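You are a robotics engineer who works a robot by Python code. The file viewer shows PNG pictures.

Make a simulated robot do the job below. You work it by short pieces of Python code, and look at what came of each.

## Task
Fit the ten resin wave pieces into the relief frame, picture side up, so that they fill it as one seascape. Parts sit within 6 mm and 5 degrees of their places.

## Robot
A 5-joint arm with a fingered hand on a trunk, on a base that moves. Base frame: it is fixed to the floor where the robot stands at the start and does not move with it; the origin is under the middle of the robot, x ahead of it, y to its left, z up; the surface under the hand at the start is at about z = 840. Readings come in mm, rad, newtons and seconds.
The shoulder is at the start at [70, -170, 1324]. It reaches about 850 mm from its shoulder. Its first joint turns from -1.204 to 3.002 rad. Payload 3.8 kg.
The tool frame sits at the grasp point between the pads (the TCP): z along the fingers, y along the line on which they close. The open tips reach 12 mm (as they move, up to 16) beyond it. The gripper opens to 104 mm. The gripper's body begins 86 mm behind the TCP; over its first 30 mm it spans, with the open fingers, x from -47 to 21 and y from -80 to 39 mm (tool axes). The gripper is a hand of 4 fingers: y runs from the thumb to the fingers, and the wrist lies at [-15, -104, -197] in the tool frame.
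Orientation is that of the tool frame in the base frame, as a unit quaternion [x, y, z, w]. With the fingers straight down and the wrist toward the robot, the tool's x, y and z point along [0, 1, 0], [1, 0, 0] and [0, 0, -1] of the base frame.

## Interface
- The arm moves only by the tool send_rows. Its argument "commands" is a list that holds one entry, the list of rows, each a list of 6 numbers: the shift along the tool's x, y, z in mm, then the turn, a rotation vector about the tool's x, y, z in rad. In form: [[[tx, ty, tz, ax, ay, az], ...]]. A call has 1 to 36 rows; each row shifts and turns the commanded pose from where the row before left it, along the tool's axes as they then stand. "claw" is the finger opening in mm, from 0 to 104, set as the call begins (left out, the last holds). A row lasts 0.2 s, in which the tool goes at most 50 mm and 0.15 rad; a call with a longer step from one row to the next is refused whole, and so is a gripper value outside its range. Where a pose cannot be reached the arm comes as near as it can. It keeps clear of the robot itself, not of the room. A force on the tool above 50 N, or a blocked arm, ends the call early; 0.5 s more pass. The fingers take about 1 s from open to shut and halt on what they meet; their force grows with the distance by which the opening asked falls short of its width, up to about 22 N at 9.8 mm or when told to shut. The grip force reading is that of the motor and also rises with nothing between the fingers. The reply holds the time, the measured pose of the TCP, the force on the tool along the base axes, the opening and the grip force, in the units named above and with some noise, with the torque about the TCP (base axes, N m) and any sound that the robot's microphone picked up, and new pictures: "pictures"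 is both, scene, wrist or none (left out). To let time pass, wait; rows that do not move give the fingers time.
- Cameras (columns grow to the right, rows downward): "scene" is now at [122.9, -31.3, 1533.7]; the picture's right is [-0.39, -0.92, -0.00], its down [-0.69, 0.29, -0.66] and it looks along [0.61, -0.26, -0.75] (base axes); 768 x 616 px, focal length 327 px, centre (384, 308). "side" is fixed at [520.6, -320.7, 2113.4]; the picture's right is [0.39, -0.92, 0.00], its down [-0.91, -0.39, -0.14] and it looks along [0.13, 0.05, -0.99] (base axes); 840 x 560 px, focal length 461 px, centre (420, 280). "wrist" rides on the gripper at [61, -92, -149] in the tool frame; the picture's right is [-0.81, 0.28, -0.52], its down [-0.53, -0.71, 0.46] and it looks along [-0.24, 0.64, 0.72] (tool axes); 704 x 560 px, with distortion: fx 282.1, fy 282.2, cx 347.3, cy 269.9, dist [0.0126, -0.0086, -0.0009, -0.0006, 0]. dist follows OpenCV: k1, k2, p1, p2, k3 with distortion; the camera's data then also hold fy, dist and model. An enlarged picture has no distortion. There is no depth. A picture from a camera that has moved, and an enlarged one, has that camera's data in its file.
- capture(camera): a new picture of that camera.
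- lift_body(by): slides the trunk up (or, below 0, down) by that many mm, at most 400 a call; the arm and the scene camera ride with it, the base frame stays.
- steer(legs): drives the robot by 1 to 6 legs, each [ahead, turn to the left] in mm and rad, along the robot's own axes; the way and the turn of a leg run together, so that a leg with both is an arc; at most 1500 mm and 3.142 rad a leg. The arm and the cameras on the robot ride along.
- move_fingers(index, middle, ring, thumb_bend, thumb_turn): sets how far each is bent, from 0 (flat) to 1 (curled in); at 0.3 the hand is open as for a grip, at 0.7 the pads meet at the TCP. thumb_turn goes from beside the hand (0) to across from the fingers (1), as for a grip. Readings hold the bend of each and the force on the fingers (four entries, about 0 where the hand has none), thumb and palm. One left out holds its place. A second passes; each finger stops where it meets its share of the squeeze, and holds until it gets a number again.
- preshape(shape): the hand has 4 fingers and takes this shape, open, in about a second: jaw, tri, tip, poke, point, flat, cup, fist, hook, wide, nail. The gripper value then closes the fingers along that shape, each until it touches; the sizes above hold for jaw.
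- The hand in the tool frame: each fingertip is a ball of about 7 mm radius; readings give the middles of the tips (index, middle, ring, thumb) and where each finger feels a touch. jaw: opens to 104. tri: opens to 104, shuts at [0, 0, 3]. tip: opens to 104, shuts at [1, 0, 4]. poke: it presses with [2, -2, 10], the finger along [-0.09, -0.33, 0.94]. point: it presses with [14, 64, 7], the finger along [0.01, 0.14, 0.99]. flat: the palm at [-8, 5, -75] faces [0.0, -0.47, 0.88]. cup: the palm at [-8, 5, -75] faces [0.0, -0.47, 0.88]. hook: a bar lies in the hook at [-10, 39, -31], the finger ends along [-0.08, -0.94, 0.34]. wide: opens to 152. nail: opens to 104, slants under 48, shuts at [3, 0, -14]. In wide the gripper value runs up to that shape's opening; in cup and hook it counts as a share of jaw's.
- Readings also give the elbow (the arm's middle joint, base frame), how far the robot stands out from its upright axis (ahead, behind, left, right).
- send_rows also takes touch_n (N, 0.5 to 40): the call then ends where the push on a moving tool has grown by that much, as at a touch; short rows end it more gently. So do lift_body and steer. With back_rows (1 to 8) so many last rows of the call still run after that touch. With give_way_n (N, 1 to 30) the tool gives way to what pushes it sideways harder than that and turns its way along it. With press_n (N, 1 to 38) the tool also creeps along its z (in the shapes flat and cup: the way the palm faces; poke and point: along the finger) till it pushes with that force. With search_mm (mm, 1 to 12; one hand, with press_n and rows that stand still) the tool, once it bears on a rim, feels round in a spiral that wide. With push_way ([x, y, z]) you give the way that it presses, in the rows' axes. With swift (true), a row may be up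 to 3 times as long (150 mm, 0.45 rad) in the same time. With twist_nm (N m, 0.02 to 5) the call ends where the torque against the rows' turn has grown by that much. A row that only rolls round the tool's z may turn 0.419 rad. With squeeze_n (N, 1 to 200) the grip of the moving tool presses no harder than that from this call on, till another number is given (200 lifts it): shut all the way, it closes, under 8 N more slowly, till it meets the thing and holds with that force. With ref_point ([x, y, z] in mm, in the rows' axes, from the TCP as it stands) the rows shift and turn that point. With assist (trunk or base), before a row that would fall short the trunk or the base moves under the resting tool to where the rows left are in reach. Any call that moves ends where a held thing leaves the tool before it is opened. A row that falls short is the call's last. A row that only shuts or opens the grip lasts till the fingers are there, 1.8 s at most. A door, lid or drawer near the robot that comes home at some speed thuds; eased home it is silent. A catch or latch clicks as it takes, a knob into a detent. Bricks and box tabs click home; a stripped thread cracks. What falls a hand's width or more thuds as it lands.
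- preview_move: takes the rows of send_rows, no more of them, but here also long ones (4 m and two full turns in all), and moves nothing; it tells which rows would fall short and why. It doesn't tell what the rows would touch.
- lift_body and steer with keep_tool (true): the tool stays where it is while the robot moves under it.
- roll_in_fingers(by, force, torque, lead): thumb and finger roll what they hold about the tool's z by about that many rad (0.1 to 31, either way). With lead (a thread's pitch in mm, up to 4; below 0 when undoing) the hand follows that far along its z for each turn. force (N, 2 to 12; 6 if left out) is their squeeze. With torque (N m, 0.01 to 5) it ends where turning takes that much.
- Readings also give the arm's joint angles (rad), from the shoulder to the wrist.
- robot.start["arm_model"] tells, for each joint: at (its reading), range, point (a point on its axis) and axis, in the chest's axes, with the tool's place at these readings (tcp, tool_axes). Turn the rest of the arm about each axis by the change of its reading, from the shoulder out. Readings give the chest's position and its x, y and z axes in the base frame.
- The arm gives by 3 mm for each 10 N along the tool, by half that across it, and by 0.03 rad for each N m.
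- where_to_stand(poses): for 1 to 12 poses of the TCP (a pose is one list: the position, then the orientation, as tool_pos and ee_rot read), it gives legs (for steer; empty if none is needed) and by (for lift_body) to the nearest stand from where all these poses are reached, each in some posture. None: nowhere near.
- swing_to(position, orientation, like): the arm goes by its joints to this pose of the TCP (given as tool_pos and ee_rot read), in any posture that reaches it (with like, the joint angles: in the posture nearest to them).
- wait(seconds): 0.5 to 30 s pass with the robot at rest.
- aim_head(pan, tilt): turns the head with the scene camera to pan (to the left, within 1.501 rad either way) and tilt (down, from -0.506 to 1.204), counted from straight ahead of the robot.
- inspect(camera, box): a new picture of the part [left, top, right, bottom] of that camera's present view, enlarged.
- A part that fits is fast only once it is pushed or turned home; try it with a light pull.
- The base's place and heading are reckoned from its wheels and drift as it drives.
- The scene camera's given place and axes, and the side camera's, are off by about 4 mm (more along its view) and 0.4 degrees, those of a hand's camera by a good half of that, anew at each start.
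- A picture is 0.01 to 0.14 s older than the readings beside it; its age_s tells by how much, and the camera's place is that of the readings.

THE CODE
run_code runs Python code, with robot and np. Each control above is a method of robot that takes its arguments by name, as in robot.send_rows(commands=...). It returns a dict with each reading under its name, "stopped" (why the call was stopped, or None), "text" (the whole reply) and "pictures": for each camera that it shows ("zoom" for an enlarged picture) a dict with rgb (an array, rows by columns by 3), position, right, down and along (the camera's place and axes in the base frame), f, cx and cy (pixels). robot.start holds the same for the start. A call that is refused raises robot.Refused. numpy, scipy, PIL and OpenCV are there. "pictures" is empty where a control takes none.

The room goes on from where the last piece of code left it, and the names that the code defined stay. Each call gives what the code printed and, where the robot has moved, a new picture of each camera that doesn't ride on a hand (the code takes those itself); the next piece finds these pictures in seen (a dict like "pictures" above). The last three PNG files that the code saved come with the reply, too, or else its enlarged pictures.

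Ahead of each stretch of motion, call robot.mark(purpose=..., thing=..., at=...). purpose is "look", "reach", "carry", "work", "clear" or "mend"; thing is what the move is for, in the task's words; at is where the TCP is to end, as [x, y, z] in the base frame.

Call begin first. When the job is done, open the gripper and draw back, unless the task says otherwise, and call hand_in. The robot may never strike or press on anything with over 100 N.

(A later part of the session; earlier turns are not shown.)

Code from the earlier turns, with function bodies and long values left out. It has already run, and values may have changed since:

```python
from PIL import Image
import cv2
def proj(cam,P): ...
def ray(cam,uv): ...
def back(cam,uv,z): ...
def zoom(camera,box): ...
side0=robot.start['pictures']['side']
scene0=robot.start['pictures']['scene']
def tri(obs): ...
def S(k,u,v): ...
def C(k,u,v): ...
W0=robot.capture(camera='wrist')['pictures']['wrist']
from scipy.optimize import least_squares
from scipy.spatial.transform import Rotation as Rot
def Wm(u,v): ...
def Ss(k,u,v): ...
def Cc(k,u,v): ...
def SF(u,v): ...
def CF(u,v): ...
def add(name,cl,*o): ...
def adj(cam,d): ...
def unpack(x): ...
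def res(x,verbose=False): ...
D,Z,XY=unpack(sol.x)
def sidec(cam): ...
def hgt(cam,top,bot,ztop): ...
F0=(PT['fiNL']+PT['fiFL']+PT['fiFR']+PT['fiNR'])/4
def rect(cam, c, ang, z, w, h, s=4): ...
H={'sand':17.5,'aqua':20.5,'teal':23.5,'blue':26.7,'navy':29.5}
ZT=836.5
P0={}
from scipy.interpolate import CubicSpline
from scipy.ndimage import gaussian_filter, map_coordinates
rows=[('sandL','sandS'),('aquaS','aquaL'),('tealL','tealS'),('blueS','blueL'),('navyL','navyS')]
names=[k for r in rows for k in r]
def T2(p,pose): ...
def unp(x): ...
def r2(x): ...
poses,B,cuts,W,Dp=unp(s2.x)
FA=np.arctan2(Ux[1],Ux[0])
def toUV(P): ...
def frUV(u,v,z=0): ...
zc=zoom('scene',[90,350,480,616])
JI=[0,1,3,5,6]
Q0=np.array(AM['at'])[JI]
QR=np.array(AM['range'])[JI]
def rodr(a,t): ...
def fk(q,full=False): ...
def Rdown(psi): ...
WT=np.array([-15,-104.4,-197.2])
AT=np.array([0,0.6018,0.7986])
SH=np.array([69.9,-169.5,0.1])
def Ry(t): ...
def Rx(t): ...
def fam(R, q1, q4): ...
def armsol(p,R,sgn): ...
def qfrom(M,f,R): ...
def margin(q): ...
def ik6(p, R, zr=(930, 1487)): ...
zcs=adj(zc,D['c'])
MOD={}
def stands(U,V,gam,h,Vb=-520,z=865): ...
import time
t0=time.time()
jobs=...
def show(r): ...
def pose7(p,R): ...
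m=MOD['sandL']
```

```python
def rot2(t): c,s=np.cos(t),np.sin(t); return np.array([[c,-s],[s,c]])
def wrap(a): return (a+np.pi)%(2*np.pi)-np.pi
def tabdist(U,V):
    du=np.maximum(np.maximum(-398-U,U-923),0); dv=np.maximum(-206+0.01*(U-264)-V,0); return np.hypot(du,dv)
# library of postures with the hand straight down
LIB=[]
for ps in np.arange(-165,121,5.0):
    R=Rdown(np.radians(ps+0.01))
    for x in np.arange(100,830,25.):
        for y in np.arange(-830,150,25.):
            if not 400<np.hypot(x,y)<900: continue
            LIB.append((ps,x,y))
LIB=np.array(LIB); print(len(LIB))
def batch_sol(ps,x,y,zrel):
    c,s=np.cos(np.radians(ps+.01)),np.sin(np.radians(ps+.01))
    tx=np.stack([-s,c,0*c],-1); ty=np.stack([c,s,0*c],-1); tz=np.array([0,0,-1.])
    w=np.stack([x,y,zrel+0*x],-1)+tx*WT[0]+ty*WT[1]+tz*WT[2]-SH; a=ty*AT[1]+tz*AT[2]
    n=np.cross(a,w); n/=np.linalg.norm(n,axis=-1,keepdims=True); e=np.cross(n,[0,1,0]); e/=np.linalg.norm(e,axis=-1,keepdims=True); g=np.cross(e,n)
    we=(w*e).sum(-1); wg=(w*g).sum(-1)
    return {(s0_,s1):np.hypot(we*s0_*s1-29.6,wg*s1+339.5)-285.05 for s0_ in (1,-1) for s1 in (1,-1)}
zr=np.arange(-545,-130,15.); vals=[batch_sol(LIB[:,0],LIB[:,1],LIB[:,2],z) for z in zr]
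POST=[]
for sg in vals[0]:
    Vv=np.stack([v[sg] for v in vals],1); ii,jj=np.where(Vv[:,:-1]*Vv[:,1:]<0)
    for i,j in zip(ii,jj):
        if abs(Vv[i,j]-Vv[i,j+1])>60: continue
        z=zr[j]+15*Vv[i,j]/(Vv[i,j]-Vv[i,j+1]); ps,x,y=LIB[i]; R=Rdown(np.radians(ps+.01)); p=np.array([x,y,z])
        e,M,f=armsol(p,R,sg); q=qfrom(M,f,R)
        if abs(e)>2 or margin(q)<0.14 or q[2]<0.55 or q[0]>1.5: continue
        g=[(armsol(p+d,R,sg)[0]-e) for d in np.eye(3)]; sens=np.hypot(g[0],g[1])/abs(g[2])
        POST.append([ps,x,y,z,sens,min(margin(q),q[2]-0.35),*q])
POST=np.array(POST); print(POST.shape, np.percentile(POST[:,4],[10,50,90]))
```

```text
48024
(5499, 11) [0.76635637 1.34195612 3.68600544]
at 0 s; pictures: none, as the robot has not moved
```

```python
import itertools
def cands(U,V,gam,z):
    P=POST; h=np.radians(gam-P[:,0]); h=wrap(h)
    fw=np.stack([-np.sin(h),np.cos(h)],1); lf=np.stack([-fw[:,1],fw[:,0]],1)
    b=np.array([U,V])-P[:,1:2]*fw-P[:,2:3]*lf; cz_=z-P[:,3]
    ok=(tabdist(b[:,0],b[:,1])>=320)&(b[:,1]<-380)&(b[:,1]>-950)&(cz_>1030)&(cz_<1400)&(P[:,4]<3.3)&(h>-0.6)&(h<2.0)&(b[:,0]<1300)&(b[:,0]>-800)
    own=6*np.clip(0.45-P[:,5],0,1)/0.3+np.clip(P[:,4]-1.5,0,9)*1.0+np.clip(345-tabdist(b[:,0],b[:,1]),0,99)/20
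    return np.column_stack([b,h,cz_,own,P])[ok]
def trans(A,Bc):
    a=A[:,None,:]; b=Bc[None,:,:]; du=b[...,0]-a[...,0]; dv=b[...,1]-a[...,1]; d=np.hypot(du,dv)
    hd=np.arctan2(-du,dv); be=wrap(hd-a[...,2]); bk=np.abs(be)>np.pi/2; be=np.where(bk,wrap(be+np.pi),be)
    dh=wrap(b[...,2]-a[...,2]); tc=lambda t:np.abs(t)/0.5+2.0*np.clip(np.abs(t)/0.06,0,1)
    c1=tc(be)+d/250+tc(dh-be)
    def arc(h0,be_,p0u,p0v,du,dv,bk):
        sag=d/2*np.tan(be_/2); mu=p0u+du/2; mv=p0v+dv/2
        # the arc bulges to the side of the first heading
        nu,nv=dv/(d+1e-9),-du/(d+1e-9)
        return np.where(tabdist(mu+nu*sag,mv+nv*sag)>=318,0,99)
    ln=lambda be_:d/np.sinc(be_/np.pi)/250+np.abs(be_)/0.5
    c2=ln(be)+tc(dh-2*be)+arc(0,be,a[...,0],a[...,1],du,dv,bk)
    be2=wrap(b[...,2]-hd); be2=np.where(np.abs(be2)>np.pi/2,wrap(be2+np.pi),be2)
    c3=ln(be2)+tc(dh-2*be2)+arc(0,be2,a[...,0],a[...,1],du,dv,bk)
    c=np.minimum(np.minimum(c1,c2),c3)
    return c+np.abs(b[...,3]-a[...,3])/100+np.abs(b[...,11:16]-a[...,11:16]).max(-1)/0.6
def job(k,what,flip):
    m=MOD[k]
    if what=='pick':
        uv=toUV(m['world'][:2]); return cands(uv[0],uv[1],np.degrees(m['world'][2]-FA)+180*flip,ZT+m['h']+5)
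    return cands(m['cen'][0],m['cen'][1],180*flip,851+m['h']+12)
FLIP={k:0 for k in names}; FLIP['tealS']=1
CJ={(k,w):job(k,w,FLIP[k]) for k in names for w in('pick','place')}
print({k:len(v) for k,v in CJ.items()})
```

```text
{('sandL', 'pick'): 26, ('sandL', 'place'): 1816, ('sandS', 'pick'): 989, ('sandS', 'place'): 1530, ('aquaS', 'pick'): 1833, ('aquaS', 'place'): 1494, ('aquaL', 'pick'): 2039, ('aquaL', 'place'): 1202, ('tealL', 'pick'): 1518, ('tealL', 'place'): 1072, ('tealS', 'pick'): 180, ('tealS', 'place'): 0, ('blueS', 'pick'): 23, ('blueS', 'place'): 821, ('blueL', 'pick'): 131, ('blueL', 'place'): 518, ('navyL', 'pick'): 110, ('navyL', 'place'): 464, ('navyS', 'pick'): 17, ('navyS', 'place'): 271}
at 0 s; pictures: none, as the robot has not moved
```

```python
def cands(U,V,gam,z,smax=3.3,czmin=1030,dmin=320):
    P=POST; h=np.radians(gam-P[:,0]); h=wrap(h)
    fw=np.stack([-np.sin(h),np.cos(h)],1); lf=np.stack([-fw[:,1],fw[:,0]],1)
    b=np.array([U,V])-P[:,1:2]*fw-P[:,2:3]*lf; cz_=z-P[:,3]
    ok=(tabdist(b[:,0],b[:,1])>=dmin)&(b[:,1]<-380)&(b[:,1]>-950)&(cz_>czmin)&(cz_<1400)&(P[:,4]<smax)&(h>-0.6)&(h<2.0)&(b[:,0]<1300)&(b[:,0]>-800)
    own=6*np.clip(0.45-P[:,5],0,1)/0.3+np.clip(P[:,4]-1.5,0,9)*0.7+np.clip(345-tabdist(b[:,0],b[:,1]),0,99)/20
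    return np.column_stack([b,h,cz_,own,P])[ok]
np.set_printoptions(suppress=True,linewidth=200,precision=2)
c=cands(86,1,180,886,99,950,310); c[:,2]=np.degrees(c[:,2]); print(c[np.argsort(c[:,9])][:14])
c=cands(565,-97,183,859,99,950,320); c[:,2]=np.degrees(c[:,2]); print(c[np.argsort(c[:,4])][:10])
c=cands(-265,-109,-105.3,871,99,950,320); c[:,2]=np.degrees(c[:,2]); print(c[np.argsort(c[:,4])][:10])
```

```text
[[ 393.84 -542.04   70.   1092.31    8.2   110.    475.   -405.   -206.31    4.26    0.16   -0.95    2.41    1.11    1.47    0.7 ]
 [ 385.29 -565.53   70.   1088.56    7.94  110.    475.   -430.   -202.56    4.41    0.15   -1.      2.39    1.      1.55    0.66]
 [ 490.27 -541.3    85.   1083.7     8.89   95.    450.   -505.   -197.7     4.83    0.14   -1.01    2.23    0.81    1.62    0.77]
 [ 433.52 -537.29   75.   1077.87    8.01  105.    475.   -430.   -191.87    4.9     0.2    -0.95    2.37    1.03    1.52    0.75]
 [ 427.05 -561.44   75.   1053.63    9.28  105.    475.   -455.   -167.63    7.26    0.19   -0.96    2.36    0.89    1.65    0.73]
 [ 557.75 -514.85   95.   1063.43   12.05   85.    425.   -555.   -177.43    7.71    0.15   -1.      2.14    0.65    1.71    0.85]
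 [ 474.77 -529.57   80.   1047.52    9.77  100.    475.   -455.   -161.52    7.81    0.23   -0.92    2.33    0.92    1.61    0.82]]
[[1098.7  -481.46   98.   1048.51    5.77   85.    475.   -455.   -189.51    4.54    0.3    -0.86    2.25    1.07    1.38    1.01]
 [1061.85 -501.55   93.   1056.84    5.85   90.    475.   -430.   -197.84    4.19    0.28   -0.86    2.29    1.15    1.35    0.96]
 [1186.31 -409.04  113.   1073.25    5.92   70.    450.   -530.   -214.25    3.65    0.25   -0.91    2.1     0.91    1.38    1.09]
 [ 965.34 -529.01   83.   1127.11    5.95  100.    450.   -380.   -268.11    2.35    0.21   -0.94    2.32    1.37    1.15    0.8 ]
 [1165.08 -406.72  108.   1052.4     5.97   75.    475.   -480.   -193.4     4.2     0.31   -0.84    2.19    1.03    1.33    1.12]
 [ 926.16 -562.26   78.   1129.02    5.97  105.    450.   -380.   -270.02    2.37    0.18   -0.97    2.35    1.34    1.2     0.73]
 [1077.42 -509.7    98.   1104.06    5.98   85.    450.   -480.   -245.06    2.7     0.19   -0.96    2.18    1.05    1.34    0.9 ]
 [1117.07 -487.83  103.   1083.64    6.     80.    450.   -505.   -224.64    3.29    0.21   -0.94    2.15    0.96    1.4     0.96]
 [1038.2  -527.83   93.   1117.64    6.04   90.    450.   -455.   -258.64    2.41    0.18   -0.97    2.21    1.13    1.29    0.85]
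 [ 962.29 -553.82   83.   1130.07    6.07  100.    450.   -405.   -271.07    2.26    0.17   -0.98    2.3     1.27    1.22    0.76]]
[[-796.96 -481.22   -0.3  1398.76    0.   -105.    375.   -530.   -527.76    1.42    0.46    0.05    0.63    1.35   -1.55    1.75]
 [-793.95 -605.22    9.7  1381.7     0.15 -115.    400.   -605.   -510.7     1.72    0.55    0.33    0.68    0.94   -1.46    1.72]
 [-769.31 -601.01    9.7  1378.91    0.17 -115.    400.   -580.   -507.91    1.74    0.47    0.27    0.66    1.06   -1.54    1.75]
 [-748.69 -649.43   14.7  1370.92    0.3  -120.    400.   -605.   -499.92    1.92    0.48    0.36    0.68    0.92   -1.52    1.77]
 [-772.88 -655.77   14.7  1363.26    0.37 -120.    400.   -630.   -492.26    2.02    0.47    0.42    0.71    0.82   -1.46    1.72]
 [-723.29 -697.96   19.7  1348.57    0.58 -125.    400.   -630.   -477.57    2.33    0.46    0.46    0.72    0.81   -1.54    1.76]
 [-785.36 -553.13    4.7  1376.46    0.59 -110.    400.   -555.   -505.46    1.69    0.43    0.2     0.65    1.21   -1.58    1.73]
 [-657.95 -702.5    24.7  1398.89    0.61 -130.    375.   -605.   -527.89    1.74    0.43    0.39    0.66    0.78   -1.5     1.9 ]
 [-762.49 -526.17    4.7  1394.9     0.9  -110.    375.   -530.   -523.9     1.51    0.41    0.09    0.63    1.32   -1.6     1.8 ]
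 [-699.75 -689.53   19.7  1359.92    1.02 -125.    400.   -605.   -488.92    2.17    0.42    0.4     0.69    0.9    -1.58    1.81]]
at 0 s; pictures: none, as the robot has not moved
```

```python
def job(k,what,flip):
    m=MOD[k]
    if what=='pick':
        uv=toUV(m['world'][:2]); c=cands(uv[0],uv[1],np.degrees(m['world'][2]-FA)+180*flip,ZT+m['h']+5,6)
    else: c=cands(m['cen'][0],m['cen'][1],180*flip,851+m['h']+12,5 if flip else 2.6)
    c=c[c[:,4]<c[:,4].min()+5]
    return c[np.argsort(c[:,4])][:900]
CJ={(k,w):job(k,w,FLIP[k]) for k in names for w in('pick','place')}
st=np.r_[toUV([0,0]),-FA-np.pi/2,1324,0,np.zeros(6),Q0][None]; print(st)
TR={}
def tr(a,b):
    if (a,b) not in TR: TR[(a,b)]=trans(st if a=='s' else CJ[a],CJ[b])+CJ[b][None,:,4]
    return TR[(a,b)]
resl=[]
for bits in itertools.product((0,1),repeat=5):
    order=[k for r,b in zip(rows,bits) for k in (r[b],r[1-b])]; seq=[(k,w) for k in order for w in('pick','place')]
    c=np.zeros(1); bp=[]; prev='s'
    for s in seq:
        M=c[:,None]+tr(prev,s); bp.append(M.argmin(0)); c=M.min(0); prev=s
    i=c.argmin(); path=[]
    for s,b in zip(seq[::-1],bp[::-1]): path.append((s,CJ[s][i])); i=b[i]
    resl.append((c.min(),order,path[::-1]))
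resl.sort(key=lambda t:t[0])
for r in resl[:8]: print(round(r[0]),r[1])
print(resl[-1][0])
for s,c in resl[0][2]: print(s,'base',c[:2].round(0),'h',round(np.degrees(c[2])),'cz',round(c[3]),'psi,x,y',c[5:8],'sens %.1f m %.2f'%(c[9],c[10]),c[11:])
```

```text
[[ 292.72 -734.14    0.41 1324.      0.      0.      0.      0.      0.      0.      0.      0.69    0.      1.94   -1.99   -0.  ]]
141 ['sandS', 'sandL', 'aquaS', 'aquaL', 'tealL', 'tealS', 'blueS', 'blueL', 'navyS', 'navyL']
141 ['sandS', 'sandL', 'aquaL', 'aquaS', 'tealL', 'tealS', 'blueS', 'blueL', 'navyS', 'navyL']
142 ['sandS', 'sandL', 'aquaL', 'aquaS', 'tealS', 'tealL', 'blueS', 'blueL', 'navyS', 'navyL']
142 ['sandS', 'sandL', 'aquaS', 'aquaL', 'tealS', 'tealL', 'blueS', 'blueL', 'navyS', 'navyL']
142 ['sandS', 'sandL', 'aquaS', 'aquaL', 'tealL', 'tealS', 'blueS', 'blueL', 'navyL', 'navyS']
143 ['sandS', 'sandL', 'aquaL', 'aquaS', 'tealL', 'tealS', 'blueS', 'blueL', 'navyL', 'navyS']
143 ['sandS', 'sandL', 'aquaS', 'aquaL', 'tealL', 'tealS', 'blueL', 'blueS', 'navyL', 'navyS']
144 ['sandS', 'sandL', 'aquaL', 'aquaS', 'tealL', 'tealS', 'blueL', 'blueS', 'navyL', 'navyS']
150.27970013596465
('sandS', 'pick') base [  87. -570.] h 79 cz 1318 psi,x,y [ -75.  500. -530.] sens 2.0 m 0.64 [ 0.31  0.62  1.27 -1.36  1.18]
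('sandS', 'place') base [ 639. -581.] h 100 cz 1337 psi,x,y [-100.  450. -580.] sens 2.2 m 0.48 [ 0.33  0.69  1.16 -1.53  1.5 ]
('sandL', 'pick') base [1077. -511.] h 98 cz 1104 psi,x,y [  85.  450. -480.] sens 2.7 m 0.19 [-0.96  2.18  1.05  1.34  0.9 ]
('sandL', 'place') base [ 468. -609.] h 100 cz 1390 psi,x,y [-100.  425. -605.] sens 1.6 m 0.62 [ 0.31  0.68  0.97 -1.32  1.52]
('aquaS', 'pick') base [ 791. -586.] h 89 cz 1388 psi,x,y [   0.  150. -630.] sens 0.8 m 0.23 [-0.93  1.14  0.98  0.59  1.14]
('aquaS', 'place') base [ 238. -555.] h 85 cz 1388 psi,x,y [ -85.  375. -480.] sens 1.4 m 0.49 [-0.12  0.65  1.66 -1.52  1.57]
('aquaL', 'pick') base [1000. -733.] h 70 cz 1388 psi,x,y [ -70.  400. -480.] sens 1.3 m 0.73 [-0.1   0.63  1.57 -1.28  1.35]
('aquaL', 'place') base [ 321. -552.] h 80 cz 1383 psi,x,y [ -80.  350. -455.] sens 1.4 m 0.49 [-0.24  0.67  1.82 -1.52  1.58]
('tealL', 'pick') base [ 433. -588.] h 64 cz 1334 psi,x,y [ -65.  325. -405.] sens 1.3 m 0.42 [-0.42  0.72  2.09 -1.5   1.49]
('tealL', 'place') base [ 365. -569.] h 85 cz 1327 psi,x,y [ -85.  475. -530.] sens 2.2 m 0.47 [ 0.27  0.65  1.37 -1.54  1.34]
('tealS', 'pick') base [ 178. -537.] h 76 cz 1260 psi,x,y [ -75.  550. -630.] sens 3.6 m 0.38 [ 0.72  0.69  0.73 -1.16  0.92]
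('tealS', 'place') base [ 385. -566.] h 70 cz 1089 psi,x,y [ 110.  475. -430.] sens 4.4 m 0.15 [-1.    2.39  1.    1.55  0.66]
('blueS', 'pick') base [ 280. -537.] h 80 cz 1037 psi,x,y [ -95.  450. -730.] sens 3.4 m 0.36 [ 0.99  0.99  0.87 -1.65  0.86]
('blueS', 'place') base [ 400. -544.] h 95 cz 1378 psi,x,y [ -95.  450. -630.] sens 1.8 m 0.50 [ 0.42  0.7   0.85 -1.23  1.37]
('blueL', 'pick') base [ 519. -600.] h 34 cz 1343 psi,x,y [-110.  425. -630.] sens 2.1 m 0.54 [ 0.42  0.72  0.89 -1.43  1.57]
('blueL', 'place') base [ 474. -574.] h 85 cz 1372 psi,x,y [ -85.  475. -580.] sens 1.8 m 0.72 [ 0.34  0.66  1.07 -1.29  1.29]
('navyS', 'pick') base [ 391. -542.] h 54 cz 1332 psi,x,y [ -55.  600. -530.] sens 2.3 m 0.42 [ 0.65  0.53  0.77 -0.98  0.73]
('navyS', 'place') base [ 447. -565.] h 80 cz 1400 psi,x,y [ -80.  475. -580.] sens 1.5 m 0.65 [ 0.33  0.64  1.   -1.16  1.24]
('navyL', 'pick') base [-658. -703.] h 25 cz 1399 psi,x,y [-130.  375. -605.] sens 1.7 m 0.43 [ 0.39  0.66  0.78 -1.5   1.9 ]
('navyL', 'place') base [ 298. -565.] h 80 cz 1400 psi,x,y [ -80.  475. -580.] sens 1.5 m 0.65 [ 0.33  0.64  1.   -1.16  1.24]
at 0 s; pictures: none, as the robot has not moved
```

```python
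PLAN={s:c for s,c in resl[0][2]}
for r_ in resl:
    if r_[1]==['sandS','sandL','aquaS','aquaL','tealS','tealL','blueS','blueL','navyS','navyL']: PLAN={s:c for s,c in r_[2]}
for s,c in PLAN.items(): print(s,'base',c[:2].round(0),'h',round(np.degrees(c[2])),'cz',round(c[3]),'psi,x,y',c[5:8],'sens %.1f m %.2f'%(c[9],c[10]))
def camA(cam):
    A=np.stack([cam['right'],cam['down'],cam['along']],1); U,_,Vt=np.linalg.svd(A); return U@Vt
CAL={}
for nm,cam,dd in (('side',side0,'s'),('scene',scene0,'c'),('wrist',W0,'w')):
    A=camA(cam); CAL[nm]=np.r_[A.T@D[dd][:3],A.T@D[dd][3:]]
def cal(cam,nm,d=None):
    d=CAL[nm] if d is None else d; A=camA(cam); c=dict(cam); c['position']=cam['position']+A@d[:3]; A=A@Rot.from_rotvec(d[3:]).as_matrix(); c['right'],c['down'],c['along']=A.T; return c
SZ={'side':(840,560),'scene':(768,616),'wrist':(704,560)}
def grab(nm,pts,s=3,pad=12):
    """stitched enlarged pinhole picture round the 3D points"""
    c0=robot.capture(camera=nm)['pictures'][nm]; w,h=SZ[nm]; cc_=cal(c0,nm)
    pts=np.asarray(pts); pts=pts[(pts-cc_['position'])@cc_['along']>20]; uv=proj(cc_,pts)
    lo=np.clip(uv.min(0)-pad,0,[w-40,h-40]); hi=np.clip(uv.max(0)+pad,lo+40,[w,h])
    s=min(s,2000/(hi-lo).max()); tw,th=w/s,h/s
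    nx=int(np.ceil((hi[0]-lo[0])/(tw*0.93))); ny=int(np.ceil((hi[1]-lo[1])/(th*0.93)))
    v=dict(c0); v.pop('dist',None); v.pop('fy',None); v['f']=c0['f']*s; v['cx']=(c0['cx']-lo[0])*s; v['cy']=(c0['cy']-lo[1])*s
    Wd,Hd=int((hi[0]-lo[0])*s),int((hi[1]-lo[1])*s); out=np.zeros((Hd,Wd,3),np.uint8); best=np.full((Hd,Wd),-1.0)
    X,Y=np.meshgrid((np.arange(Wd)+.5-v['cx'])/v['f'],(np.arange(Hd)+.5-v['cy'])/v['f']); ps=[];As=[]
    for i in range(nx):
        for j in range(ny):
            cx=lo[0]+(i+.5)*(hi[0]-lo[0])/nx; cy=lo[1]+(j+.5)*(hi[1]-lo[1])/ny
            l=np.clip(cx-tw/2,0,w-tw); t=np.clip(cy-th/2,0,h-th)
            z=zoom(nm,[l,t,l+tw,t+th]); ps.append(z['position']); As.append(camA(z))
            mx=(X*z['f']+z['cx']-.5).astype(np.float32); my=(Y*z['f']+z['cy']-.5).astype(np.float32)
            sc=np.minimum(np.minimum(mx,z['rgb'].shape[1]-1-mx),np.minimum(my,z['rgb'].shape[0]-1-my)); mk=(sc>best)&(sc>=0)
            out[mk]=cv2.remap(z['rgb'],mx,my,cv2.INTER_LINEAR)[mk]; best[mk]=sc[mk]
    v['rgb']=out; v['position']=np.mean(ps+[c0['position']],0); v['right'],v['down'],v['along']=np.mean(As+[camA(c0)],0).T; v['name']=nm
    v['g']=gaussian_filter(np.sqrt(out.astype(np.float32))*16,(1.0,1.0,0)); v['ok']=cv2.erode((best>=0).astype(np.uint8),np.ones((7,7),np.uint8))
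    c=cal(v,nm); c['raw']={k:v[k] for k in('position','right','down','along')}; return c
FD=dict(wi=150.5,di=112.8,wo=164.4,do=126.7,top=22.3,floor=14.3)   # heights over the table
def frame_edges(campos_local,fd=None):
    fd=fd or FD; P=[];N=[]
    for a,b,sg,zb in ((fd['wo'],fd['do'],1,0),(fd['wi'],fd['di'],-1,fd['floor'])):
        for n,half,ln in (((1,0),a,b),((-1,0),a,b),((0,1),b,a),((0,-1),b,a)):
            n=np.array(n,float); t=np.array([-n[1],n[0]]); s=np.linspace(-1,1,int(ln/2))*(ln-(4 if sg>0 else 10)); no=n*sg   # no: out of the wood
            xy=n*half+s[:,None]*t; vis=(campos_local[:2]-n*half)@no
            if vis>0:
                if sg>0: continue
                P.append(np.c_[xy,np.full(len(s),zb)])
            else: P.append(np.c_[xy-no*0.25,np.full(len(s),fd['top']-0.25)])
            N.append(np.tile(np.r_[no,0],(len(s),1)))
    return np.vstack(P),np.vstack(N)
def piece_edges(k,step=2):
    m=MOD[k]; xs,lo,hi=m['xs'],m['lo'],m['hi']; i=np.arange(2,len(xs)-2,step); P=[];N=[]
    for c,sg in((lo,-1),(hi,1)):
        g=np.gradient(c,xs)[i]; P.append(np.c_[xs[i],c[i]]); N.append(sg*np.c_[-g,np.ones_like(g)]/np.hypot(g,1)[:,None])
    for e,sg in((0,-1),(-1,1)):
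        y=np.arange(lo[e]+2,hi[e]-2,step/2); P.append(np.c_[np.full_like(y,xs[e]),y]); N.append(np.tile([sg,0.],(len(y),1)))
    P=np.vstack(P);N=np.vstack(N); return np.c_[P,np.full(len(P),m['h'])],np.c_[N,np.zeros(len(N))]
def outline(k,z=None):
    m=MOD[k]; p=np.vstack([np.c_[m['xs'],m['lo']],np.c_[m['xs'],m['hi']][::-1]]); return np.c_[p,np.full(len(p),m['h'] if z is None else z)]
def HT(p,R): T=np.eye(4); T[:3,:3]=R; T[:3,3]=p; return T
def H2(x,y,a,z): return HT([x,y,z],Rot.from_rotvec([0,0,a]).as_matrix())
def ap(T,P): return np.asarray(P)@T[:3,:3].T+T[:3,3]
def dT(x): return HT(x[:3],Rot.from_rotvec(x[3:6]).as_matrix())
def profiles(cam,Pw,Nw,rng,pol):
    """edge strength along the in-plane normal, offsets in mm"""
    s=np.linspace(-rng,rng,int(max(41,min(161,rng*16+1)))); uv=proj(cam,Pw[:,None,:]+s[None,:,None]*Nw[:,None,:])-.5
    Tw=np.cross(Nw,[0,0,1]); t=proj(cam,Pw+Tw*.5)-proj(cam,Pw-Tw*.5); t/=np.linalg.norm(t,axis=1,keepdims=True)+1e-9; n=np.c_[-t[:,1],t[:,0]]
    d=proj(cam,Pw+Nw*.5)-proj(cam,Pw-Nw*.5); k=(d*n).sum(1); n*=np.sign(k)[:,None]; k=np.abs(k)
    def sm(o):
        q=(uv+o[:,None,:]).astype(np.float32); return cv2.remap(cam['g'],q[...,0],q[...,1],cv2.INTER_LINEAR)
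    g=sum(sm(n+t*a)-sm(-n+t*a) for a in(-2,0,2))/3
    G=np.linalg.norm(g,axis=-1) if pol==0 else np.maximum(g.sum(-1)*pol/1.73,0)
    q=uv.astype(np.float32); ok=cv2.remap(cam['ok'],q[...,0],q[...,1],cv2.INTER_NEAREST)>0
    ok&=((Pw-cam['position'])@cam['along']>20)[:,None]
    return s,G*ok,n,k
def fit(cams,model,T,dof=(0,1,5),rngs=(3,1.5,1.0),pol=0,prior=None,coarse=0,cang=0,thr=7,mask=None):
    dof=list(dof)
    def get(cam,T):
        P,N=model(ap(np.linalg.inv(T),cam['position'])) if callable(model) else model
        if mask is not None:
            kp=mask(cam,ap(T,P)); P,N=P[kp],N[kp]
        return P,N
    if coarse:
        g=np.arange(-coarse,coarse+.1,max(0.6,coarse/16)); DX,DY=[a.ravel() for a in np.meshgrid(g,g)]; bs=(-1,)
        for da in np.arange(-cang,cang+1e-4,0.006):
            Ta=T@dT(np.r_[0,0,0,0,0,da]); sc=0
            for cam in cams:
                P,N=get(cam,Ta); P,N=P[::2],N[::2]; s,G,_,_=profiles(cam,ap(Ta,P),N@Ta[:3,:3].T,coarse*1.45,pol); G=np.minimum(G,30)
                idx=np.clip(np.rint((DX[:,None]*N[:,0]+DY[:,None]*N[:,1]-s[0])/(s[1]-s[0])).astype(int),0,len(s)-1); sc=sc+G[np.arange(len(P))[None,:],idx].sum(1)
            if sc.max()>bs[0]: bs=(sc.max(),Ta@dT(np.r_[DX[sc.argmax()],DY[sc.argmax()],0,0,0,0]))
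        T=bs[1]
    T0=T.copy(); x=np.zeros(6)
    for rng in rngs:
        obs=[]
        for cam in cams:
            P,N=get(cam,T); Pw=ap(T,P); Nw=N@T[:3,:3].T; s,G,n,k=profiles(cam,Pw,Nw,rng,pol)
            i=(G*np.exp(-.5*(s/(rng*1.0))**2)).argmax(1); ar=np.arange(len(P))
            for _ in range(6):
                i=np.clip(i,1,len(s)-2); i=i+(G[ar,i+1]>G[ar,i])-(G[ar,i-1]>G[ar,i]).astype(int)
            ok=(i>0)&(i<len(s)-1); i=np.clip(i,1,len(s)-2); a,b,c=G[ar,i-1],G[ar,i],G[ar,i+1]; ok&=(b>thr)&(a>0)&(c>0)
            off=s[i]+np.clip((a-c)/(2*(a-2*b+c)-1e-9),-1,1)*(s[1]-s[0])
            sc=cam['f']/((Pw-cam['position'])@cam['along'])
            obs.append((cam,P[ok],proj(cam,Pw+off[:,None]*Nw)[ok],n[ok],sc[ok],len(P)))
        def rr(v):
            y=np.zeros(6); y[dof]=v; Tn=T0@dT(y)
            r=[((proj(c,ap(Tn,P))-uv)*n).sum(1)/sc for c,P,uv,n,sc,_ in obs]
            if prior is not None: r.append(v/np.array(prior)*0.3)
            return np.concatenate(r)
        so=least_squares(rr,x[dof],loss='cauchy',f_scale=max(0.25,rng/5),x_scale=np.array([1,1,1,.01,.01,.01])[dof]); x[dof]=so.x; T=T0@dT(x)
    r=so.fun; return T,dict(n=[len(o[1]) for o in obs],of=[o[5] for o in obs],inl=int((np.abs(r)<.5).sum()),mad=round(float(np.median(np.abs(r))),2),obs=obs)
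def draw(cam,items,maxw=1100):
    im=cam['rgb'].copy(); sc=min(1,maxw/max(im.shape[:2])); im=cv2.resize(im,None,fx=sc,fy=sc,interpolation=cv2.INTER_AREA)
    for Pw,col in items:
        Pw=Pw[(Pw-cam['position'])@cam['along']>20]
        for p in proj(cam,Pw)*sc:
            if abs(p).max()<5000: cv2.circle(im,(int(p[0]*16-8),int(p[1]*16-8)),14,col,-1,cv2.LINE_AA,4)
    return im
def p3(T): return np.array([T[0,3],T[1,3],np.arctan2(T[1,0],T[0,0])])
TF0=H2(F0[0],F0[1],FA,ZT)
fbox=np.array([[a*175,b*137,z] for a in(-1,1) for b in(-1,1) for z in(0,25)])
G0={}
for nm in('side','scene','wrist'):
    cam=grab(nm,ap(TF0,fbox),s=5 if nm!='wrist' else 4); G0[nm]=cam
    T,inf=fit([cam],frame_edges,TF0,pol=1,coarse=6,cang=0.018); d=p3(np.linalg.inv(TF0)@T); print(nm,d[:2],np.degrees(d[2]),{k:v for k,v in inf.items() if k!='obs'})
    cam_,P,uv,n,sc,_=inf['obs'][0]; r=((uv-proj(cam,ap(T,P)))*n).sum(1)/sc
    for key in np.unique(np.round(np.where(np.abs(P[:,0])>150,P[:,0],P[:,1]),2)):
        mk=(np.abs(P[:,0]-key)<.01)|(np.abs(P[:,1]-key)<.01)
        if mk.sum()>10: print('    edge',key,'z',P[mk,2].mean().round(1),'out by',np.median(r[mk]).round(2))
    Image.fromarray(draw(cam,[(ap(T,frame_edges(ap(np.linalg.inv(T),cam['position']))[0]),(255,0,0))],900)).save(nm+'.png')
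```

```text
('sandS', 'pick') base [  87. -570.] h 79 cz 1318 psi,x,y [ -75.  500. -530.] sens 2.0 m 0.64
('sandS', 'place') base [ 639. -581.] h 100 cz 1337 psi,x,y [-100.  450. -580.] sens 2.2 m 0.48
('sandL', 'pick') base [1038. -529.] h 93 cz 1118 psi,x,y [  90.  450. -455.] sens 2.4 m 0.18
('sandL', 'place') base [ 525. -610.] h 105 cz 1365 psi,x,y [-105.  425. -655.] sens 1.9 m 0.39
('aquaS', 'pick') base [ 944. -540.] h 94 cz 1366 psi,x,y [  -5.  250. -605.] sens 0.8 m 0.24
('aquaS', 'place') base [ 405. -582.] h 95 cz 1362 psi,x,y [ -95.  450. -580.] sens 1.8 m 0.58
('aquaL', 'pick') base [ 878. -662.] h 65 cz 1363 psi,x,y [ -65.  300. -430.] sens 1.1 m 0.52
('aquaL', 'place') base [ 480. -573.] h 90 cz 1379 psi,x,y [ -90.  425. -530.] sens 1.6 m 0.54
('tealS', 'pick') base [ 178. -537.] h 76 cz 1260 psi,x,y [ -75.  550. -630.] sens 3.6 m 0.38
('tealS', 'place') base [ 385. -566.] h 70 cz 1089 psi,x,y [ 110.  475. -430.] sens 4.4 m 0.15
('tealL', 'pick') base [ 639. -624.] h 84 cz 1397 psi,x,y [ -85.  375. -505.] sens 1.2 m 0.62
('tealL', 'place') base [ 318. -579.] h 80 cz 1325 psi,x,y [ -80.  475. -505.] sens 2.2 m 0.45
('blueS', 'pick') base [ 173. -533.] h 65 cz 1289 psi,x,y [ -80.  525. -630.] sens 2.8 m 0.44
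('blueS', 'place') base [ 400. -544.] h 95 cz 1378 psi,x,y [ -95.  450. -630.] sens 1.8 m 0.50
('blueL', 'pick') base [ 519. -600.] h 34 cz 1343 psi,x,y [-110.  425. -630.] sens 2.1 m 0.54
('blueL', 'place') base [ 474. -574.] h 85 cz 1372 psi,x,y [ -85.  475. -580.] sens 1.8 m 0.72
('navyS', 'pick') base [ 391. -542.] h 54 cz 1332 psi,x,y [ -55.  600. -530.] sens 2.3 m 0.42
('navyS', 'place') base [ 447. -565.] h 80 cz 1400 psi,x,y [ -80.  475. -580.] sens 1.5 m 0.65
('navyL', 'pick') base [-658. -703.] h 25 cz 1399 psi,x,y [-130.  375. -605.] sens 1.7 m 0.43
('navyL', 'place') base [ 298. -565.] h 80 cz 1400 psi,x,y [ -80.  475. -580.] sens 1.5 m 0.65
side [-0.67  0.35] -0.06304561806937414 {'n': [305], 'of': [407], 'inl': 264, 'mad': 0.14}
    edge -164.15 z 22.0 out by 0.15
    edge -150.5 z 14.3 out by 0.02
    edge -113.05 z 22.0 out by 0.62
    edge 112.8 z 14.3 out by 0.11
    edge 150.75 z 22.0 out by -0.27
scene [-0.81  0.89] 0.009582274376014456 {'n': [406], 'of': [407], 'inl': 388, 'mad': 0.2}
    edge -164.15 z 22.0 out by 0.01
    edge -150.5 z 14.3 out by -0.17
    edge -113.05 z 22.1 out by -0.38
    edge 112.8 z 14.3 out by -0.27
    edge 126.45 z 22.1 out by 0.05
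    edge 150.75 z 22.0 out by -0.4
wrist [-0.37  0.35] -0.011355389856297743 {'n': [403], 'of': [407], 'inl': 403, 'mad': 0.15}
    edge -164.15 z 22.0 out by 0.02
    edge -150.5 z 14.3 out by -0.13
    edge -113.05 z 22.1 out by -0.3
    edge 112.8 z 14.3 out by -0.16
    edge 126.45 z 22.1 out by 0.06
    edge 150.75 z 22.0 out by -0.24
at 0 s; pictures: side.png, scene.png, wrist.png
```

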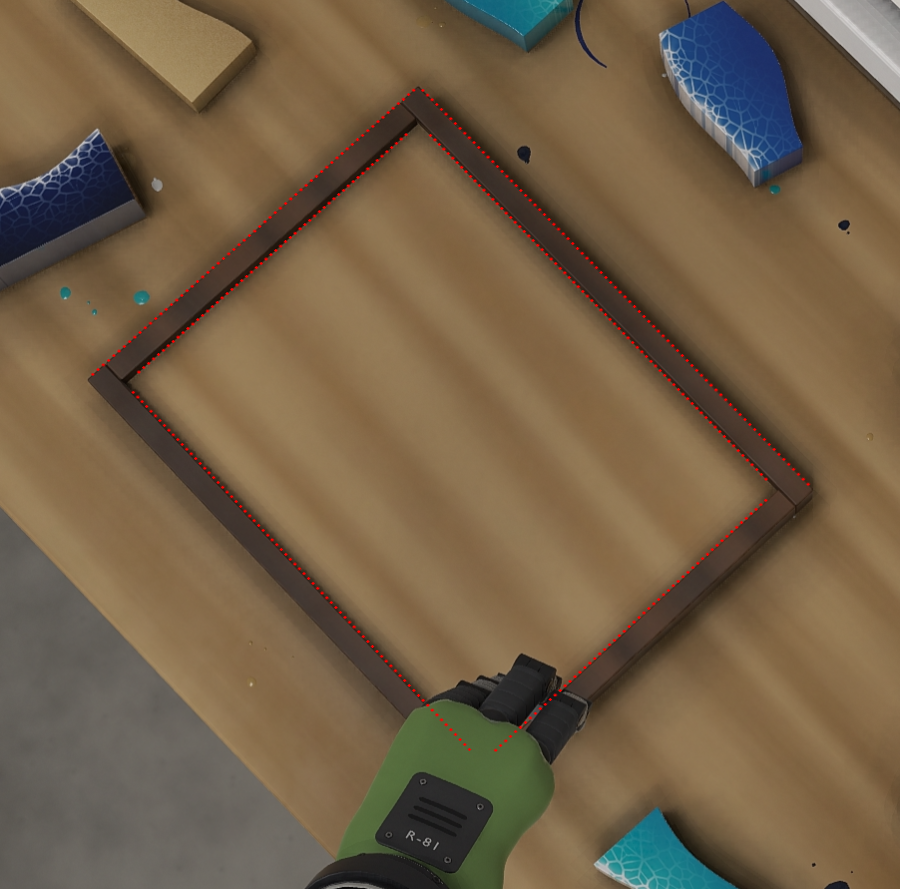

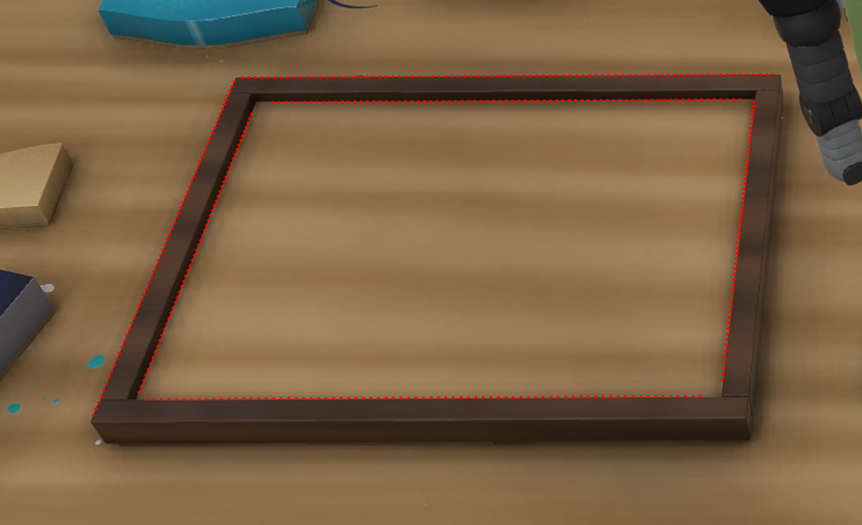

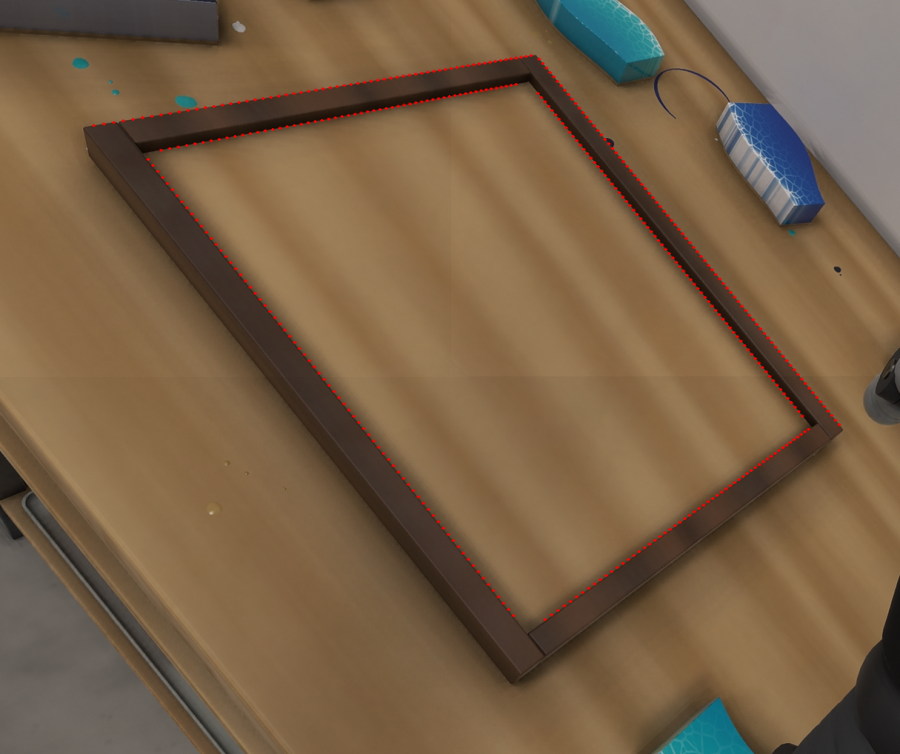

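```python
FD.update(wi=150.7,di=113.05,wo=164.45,do=126.8)
CUT=[37.5,-37.5,25,-50,12.5]
for k,m in MOD.items():
    j=m['row']; a,b=(-149.5,CUT[j]-.5) if m['side']==0 else (CUT[j]+.5,149.5); xs=np.linspace(a,b,int(b-a)+1)
    m['lo']=(B[j-1](xs) if j>0 else np.full_like(xs,-Dp/2))-m['cen'][1]; m['hi']=(B[j](xs) if j<4 else np.full_like(xs,Dp/2))-m['cen'][1]; m['xs']=xs-m['cen'][0]
TF0=TF0@H2(-0.5,0.4,0,0); inv=np.linalg.inv
for k,m in MOD.items(): m['T']=inv(TF0)@H2(*m['world'],ZT)     # pose in frame coordinates (z=0 on the table)
class St: pass
ST=St(); ST.TF=TF0.copy()
def upd(r):
    if 'tool_pos' not in r: return r
    ST.r=r; ST.tool=HT(r['tool_pos'],Rot.from_quat(r['ee_rot']).as_matrix()); A=np.array(r['chest axes']).T; U,_,Vt=np.linalg.svd(A)
    ST.chest=HT(r['chest position'],U@Vt); ST.q=np.array(r['joint angles'])[JI]; ST.base=np.array(r['robot x, y, heading']); return r
upd(robot.start)
def baseUV():
    T=inv(ST.TF)@H2(*ST.base,ZT); p=p3(T); return np.array([p[0],p[1],wrap(p[2]-np.pi/2)])
def Tbase(b,cz=0): return H2(b[0],b[1],b[2]+np.pi/2,cz-ZT)     # in frame coordinates
def brief(extra=()):
    r=ST.r; T=inv(ST.TF)@ST.tool; b=baseUV(); z=T[:3,2]
    print('t',r['t'],'stop',r['stopped'],'| tool UVz',T[:3,3].round(1),'yaw %.2f'%np.degrees(np.arctan2(-T[0,1],T[1,1])),'z-dir',np.degrees(z[:2]).round(2),'| base',b[:2].round(0),round(np.degrees(b[2]),1),'cz',r['chest position'][2],'q',ST.q,'| F',r['ft_force'],'w',r['gripper_width'],r['finger_force'])
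    for k in extra: print('   ',k,r.get(k))
    for k in r:
        if k not in robot.start and k!='pictures': print('   +',k,r[k])
def legpath(b,legs,ds=25):
    out=[np.array(b,float)]
    for a,t in legs:
        n=int(max(abs(a)/ds,abs(t)/0.04,1))
        for i in range(n):
            u,v,h=out[-1]; d=a/n*np.sinc(t/n/2/np.pi); hm=h+t/n/2; out.append(np.array([u-d*np.sin(hm),v+d*np.cos(hm),h+t/n]))
    return np.array(out)
def armpts(q,held=None):
    p,R,js,_=fk(q,True); T=HT(p,R)
    P=[ap(T,[[-47,-68,0],[24,-68,0],[-47,74,0],[24,74,0],[0,0,16],[-47,74,-60],[24,74,-60]]),ap(T,[[61,-92,-149]]),js[3][None],js[2][None],(js[2]+js[3])[None]/2]; rad=[0]*7+[40,60,75,55]
    if held is not None: P.append(ap(T,held)); rad+=[0]*len(held)
    return np.vstack(P),np.array(rad)
def clear(b,cz,q,held=None):
    P,rad=armpts(q,held); P=ap(Tbase(b,cz),P)
    wall=(333-P[:,1]-rad).min(); low=(P[:,2]-rad).min(); sh=np.maximum(90-P[:,1]-rad,1400-ZT-P[:,2]-rad).min()
    return np.array([wall,low,sh,tabdist(b[0],b[1])])
def solve_at(b,Tt,qnear,zr=(960,1487)):
    T=inv(Tbase(b,0))@Tt; s=ik6(T[:3,3],T[:3,:3],zr)
    return min(s,key=lambda t:np.abs(t[1]-qnear).sum()) if s else None
def plan_legs(Tt,c,opts=None):
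    b0=baseUV(); du,dv=c[:2]-b0[:2]; d=np.hypot(du,dv); hd=np.arctan2(-du,dv); dh=wrap(c[2]-b0[2]); out=[]
    be=wrap(hd-b0[2]); s1=1
    if abs(be)>np.pi/2: be=wrap(be+np.pi); s1=-1
    b2=wrap(c[2]-hd); s2=1
    if abs(b2)>np.pi/2: b2=wrap(b2+np.pi); s2=-1
    forms={'arc':(lambda x:[[x[0],x[1]]],[s1*d/np.sinc(be/np.pi),2*be]),
      'arc+turn':(lambda x:[[x[0],x[1]],[0,x[2]]],[s1*d/np.sinc(be/np.pi),2*be,dh-2*be]),
      'turn+arc':(lambda x:[[0,x[2]],[x[0],x[1]]],[s2*d/np.sinc(b2/np.pi),2*b2,dh-2*b2]),
      'arc+arc':(lambda x:[[x[0],x[1]],[x[3],x[2]]],[s1*d/2,2*be-dh/2,1.5*dh-2*be,s1*d/2])}
    q0=c[11:16]
    for nm,(f,x0) in forms.items():
        if opts and nm not in opts: continue
        def rs(x):
            pa=legpath(b0,f(x),60); b=pa[-1]; T=inv(Tbase(b,0))@Tt; q=x[-6:-1]; p,R=fk(q)
            return np.r_[(p+[0,0,x[-1]]-T[:3,3])*3,Rot.from_matrix(R.T@T[:3,:3]).as_rotvec()*1500,(q-q0)*6,(x[-1]-c[3])/25,max(0,x[-1]-1400)/3,np.clip(326-tabdist(pa[:,0],pa[:,1]).min(),0,None)/2,np.clip(min(0.3,c[10])-np.minimum(q-QR[:,0],QR[:,1]-q),0,None)*60]
        x0=np.r_[x0,q0,c[3]]; so=least_squares(rs,x0,x_scale=np.where(np.abs(x0)>8,100,0.3))
        x=so.x; legs=[[round(float(a),1),round(float(t),4)] for a,t in f(x)]; pa=legpath(b0,legs)
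        out.append(dict(nm=nm,cost=so.cost+1.5*len(legs)+sum(abs(a)/250+abs(t)/.7 for a,t in legs),legs=legs,b=pa[-1],cz=x[-1],q=x[-6:-1],dmin=tabdist(pa[:,0],pa[:,1]).min()))
    out.sort(key=lambda o:o['cost'])
    for o in out: print(o['nm'],'cost %.1f'%o['cost'],o['legs'],o['b'][:2].round(0),round(np.degrees(o['b'][2]),1),'cz',round(o['cz']),o['q'],'dmin',round(o['dmin']))
    return out[0]
def drive_clear(legs,cz,q,held=None): return np.array([clear(b,cz,q,held) for b in legpath(baseUV(),legs)]).min(0).round(0)
def jac(q):
    p,R,js,ax=fk(q,True); return p,R,np.array([np.r_[np.cross(a,p-j),a] for a,j in zip(ax,js)]).T
def geodesic(qa,qb,n=17,zmin=None,via=None):
    Q=np.linspace(qa,qb,n) if via is None else np.vstack([np.linspace(qa,via,n//2+1)[:-1],np.linspace(via,qb,n-n//2)])
    (pa,Ra),(pb,Rb)=fk(qa),fk(qb); zt=np.linspace(Ra[2],Rb[2],n); zmin=min(pa[2],pb[2]) if zmin is None else zmin
    def rs(x):
        Qn=np.vstack([qa,x.reshape(-1,5),qb]); F=[fk(q) for q in Qn]; P=np.array([f[0] for f in F])
        return np.r_[np.diff(Qn,axis=0).ravel(),np.diff(P,axis=0).ravel()/150,np.diff(Qn,2,axis=0).ravel()*1.5,np.concatenate([(f[1][2]-z)[:2]*4 for f,z in zip(F,zt)]),np.clip(zmin-P[:,2],0,None)/20,np.clip(0.12-np.minimum(Qn-QR[:,0],QR[:,1]-Qn),0,None)[1:-1].ravel()*3]
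    return np.vstack([qa,least_squares(rs,Q[1:-1].ravel(),max_nfev=30).x.reshape(-1,5),qb])
def timed(Q,vmax=42,wmax=0.13,qmax=0.16):
    sp=CubicSpline(np.linspace(0,1,len(Q)),Q); s=np.linspace(0,1,200); Qs=sp(s); F=[fk(q) for q in Qs]
    d=[max(np.linalg.norm(F[i+1][0]-F[i][0])/vmax,Rot.from_matrix(F[i][1].T@F[i+1][1]).magnitude()/wmax,np.abs(Qs[i+1]-Qs[i]).max()/qmax) for i in range(199)]
    L=np.r_[0,np.cumsum(d)]; n=max(3,int(np.ceil(L[-1]+2.2))); i=np.arange(n); v=np.minimum(1,np.minimum(i+1,n-i)/3.0); u=np.r_[0,np.cumsum(v)]/v.sum()*L[-1]
    return sp(np.interp(u,L,s))
def torows(Ts):
    out=[]
    for a,b in zip(Ts[:-1],Ts[1:]):
        d=inv(a)@b; out.append([round(float(v),3) for v in d[:3,3]]+[round(float(v),5) for v in Rot.from_matrix(d[:3,:3]).as_rotvec()])
    return out
def qrows(Qt): return torows([HT(*fk(q)) for q in Qt])
def grasp_T(k,dx=-5,depth=4,tipz=8.5,tilt=(0,0)):
    # tool pose in the piece's own frame (z=0 at its underside)
    m=MOD[k]; fl=FLIP[k]; sg=-1 if fl else 1; x=dx*sg; f=lambda c,x:np.interp(x,m['xs'],m[c])
    th,fi=('lo','hi') if not fl else ('hi','lo'); y=(f(th,x)+np.mean([f(fi,x-sg*o) for o in(6,-11)]))/2
    return HT([x,y,m['h']-depth+tipz],Rdown(np.pi/2+np.pi*fl)@Rot.from_rotvec([tilt[0],tilt[1],0]).as_matrix())
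k='sandS'; Tt=MOD[k]['T']@grasp_T(k); o=plan_legs(Tt,PLAN[(k,'pick')]); print(drive_clear(o['legs'],1324,ST.q))
```

```text
arc cost 4.0 [[275.3, 0.9866]] [  87. -571.] 79.8 cz 1317 [ 0.31  0.63  1.27 -1.37  1.19] dmin 363
turn+arc cost 5.5 [[0.0, 0.0441], [276.2, 0.933]] [  83. -573.] 79.3 cz 1318 [ 0.31  0.62  1.27 -1.36  1.18] dmin 365
arc+turn cost 5.6 [[278.3, 1.0213], [0.0, -0.0441]] [  83. -573.] 79.3 cz 1318 [ 0.31  0.62  1.27 -1.36  1.18] dmin 365
arc+arc cost 15.6 [[-564.0, -1.9596], [834.9, 2.9367]] [  83. -573.] 79.3 cz 1318 [ 0.31  0.62  1.27 -1.36  1.18] dmin 365
[368. 170. 223. 363.]
at 0 s; pictures: none, as the robot has not moved
```

```python
THING={k:('long ' if k[-1]=='L' else 'short ')+k[:4]+' resin wave piece' for k in names}
def mark(p,k,Tf): robot.mark(purpose=p,thing=THING.get(k,k),at=[round(float(v),1) for v in (ST.TF@Tf)[:3,3]])
mark('reach',k,Tt)
upd(robot.steer(legs=o['legs'])); brief(); print(ST.r['text'])
upd(robot.aim_head(pan=-0.95,tilt=0.82))
def loc_frame(nm='scene',coarse=14,cang=0.03,s=4,save=None,set_=True,mask=None):
    cam=grab(nm,ap(ST.TF,fbox*[1.1,1.1,1]),s=s); T,inf=fit([cam],frame_edges,ST.TF,pol=1,coarse=coarse,cang=cang,mask=mask); d=p3(inv(ST.TF)@T)
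    print(nm,'frame moved by',d[:2],'%.2f deg'%np.degrees(d[2]),{k:v for k,v in inf.items() if k!='obs'})
    if save: Image.fromarray(draw(cam,[(ap(T,frame_edges(ap(inv(T),cam['position']))[0]),(255,0,0))],800)).save(save)
    if set_: ST.TF=T
    return T,cam
T,cam=loc_frame(save='a.png'); print(baseUV())
```

```text
t 3.1 stop None | tool UVz [-458.5 -320.7  280.9] yaw 80.35 z-dir [-0.01  0.11] | base [  83. -567.] 80.5 cz 1323.8 q [ 0.69  0.    1.94 -1.99  0.  ] | F [-0.2, -0.2, 0.9] w 103.5 0.0
t: 3.1
tool_pos: [676.8, 527.5, 1117.4]
ee_rot: [0.283, 0.959, 0.0, 0.001]
ft_force: [-0.2, -0.2, 0.9]
wrist_torque: [-0.03, 0.02, -0.02]
gripper_width: 103.5
finger_force: 0.0
shape: jaw
bend: [0.3, 0.3, 0.3, 0.3, 0.97]
finger forces: [0.0, 0.0, 0.1, 0.0, 0.1, 0.0]
fingertips: [[5.8, 57.9, 3.0], [-11.3, 59.6, 3.2], [-27.8, 59.1, 0.6], [-0.3, -58.9, 1.6]]
joint angles: [0.691, 0.002, 0.0, 1.941, 0.0, -1.986, 0.0]
elbow: [542.3, 293.4, 1079.2]
trunk travel left (down, up): [-777.0, 163.0]
robot x, y, heading: [236.5, 127.3, 0.999]
stands out: [653.0, 272.0, 309.0, 309.0]
chest position: [234.1, 125.0, 1323.8]
chest axes: [[0.5424, 0.8401, 0.0007], [-0.8401, 0.5424, 0.0004], [-0.0001, -0.0008, 1.0]]
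head pan, tilt: [-0.405, 0.846]
scene frame moved by [0.02 2.1 ] -0.09 deg {'n': [312], 'of': [470], 'inl': 301, 'mad': 0.1}
[  83.9  -569.5     1.41]
at 4 s; pictures: scene, side, a.png
```

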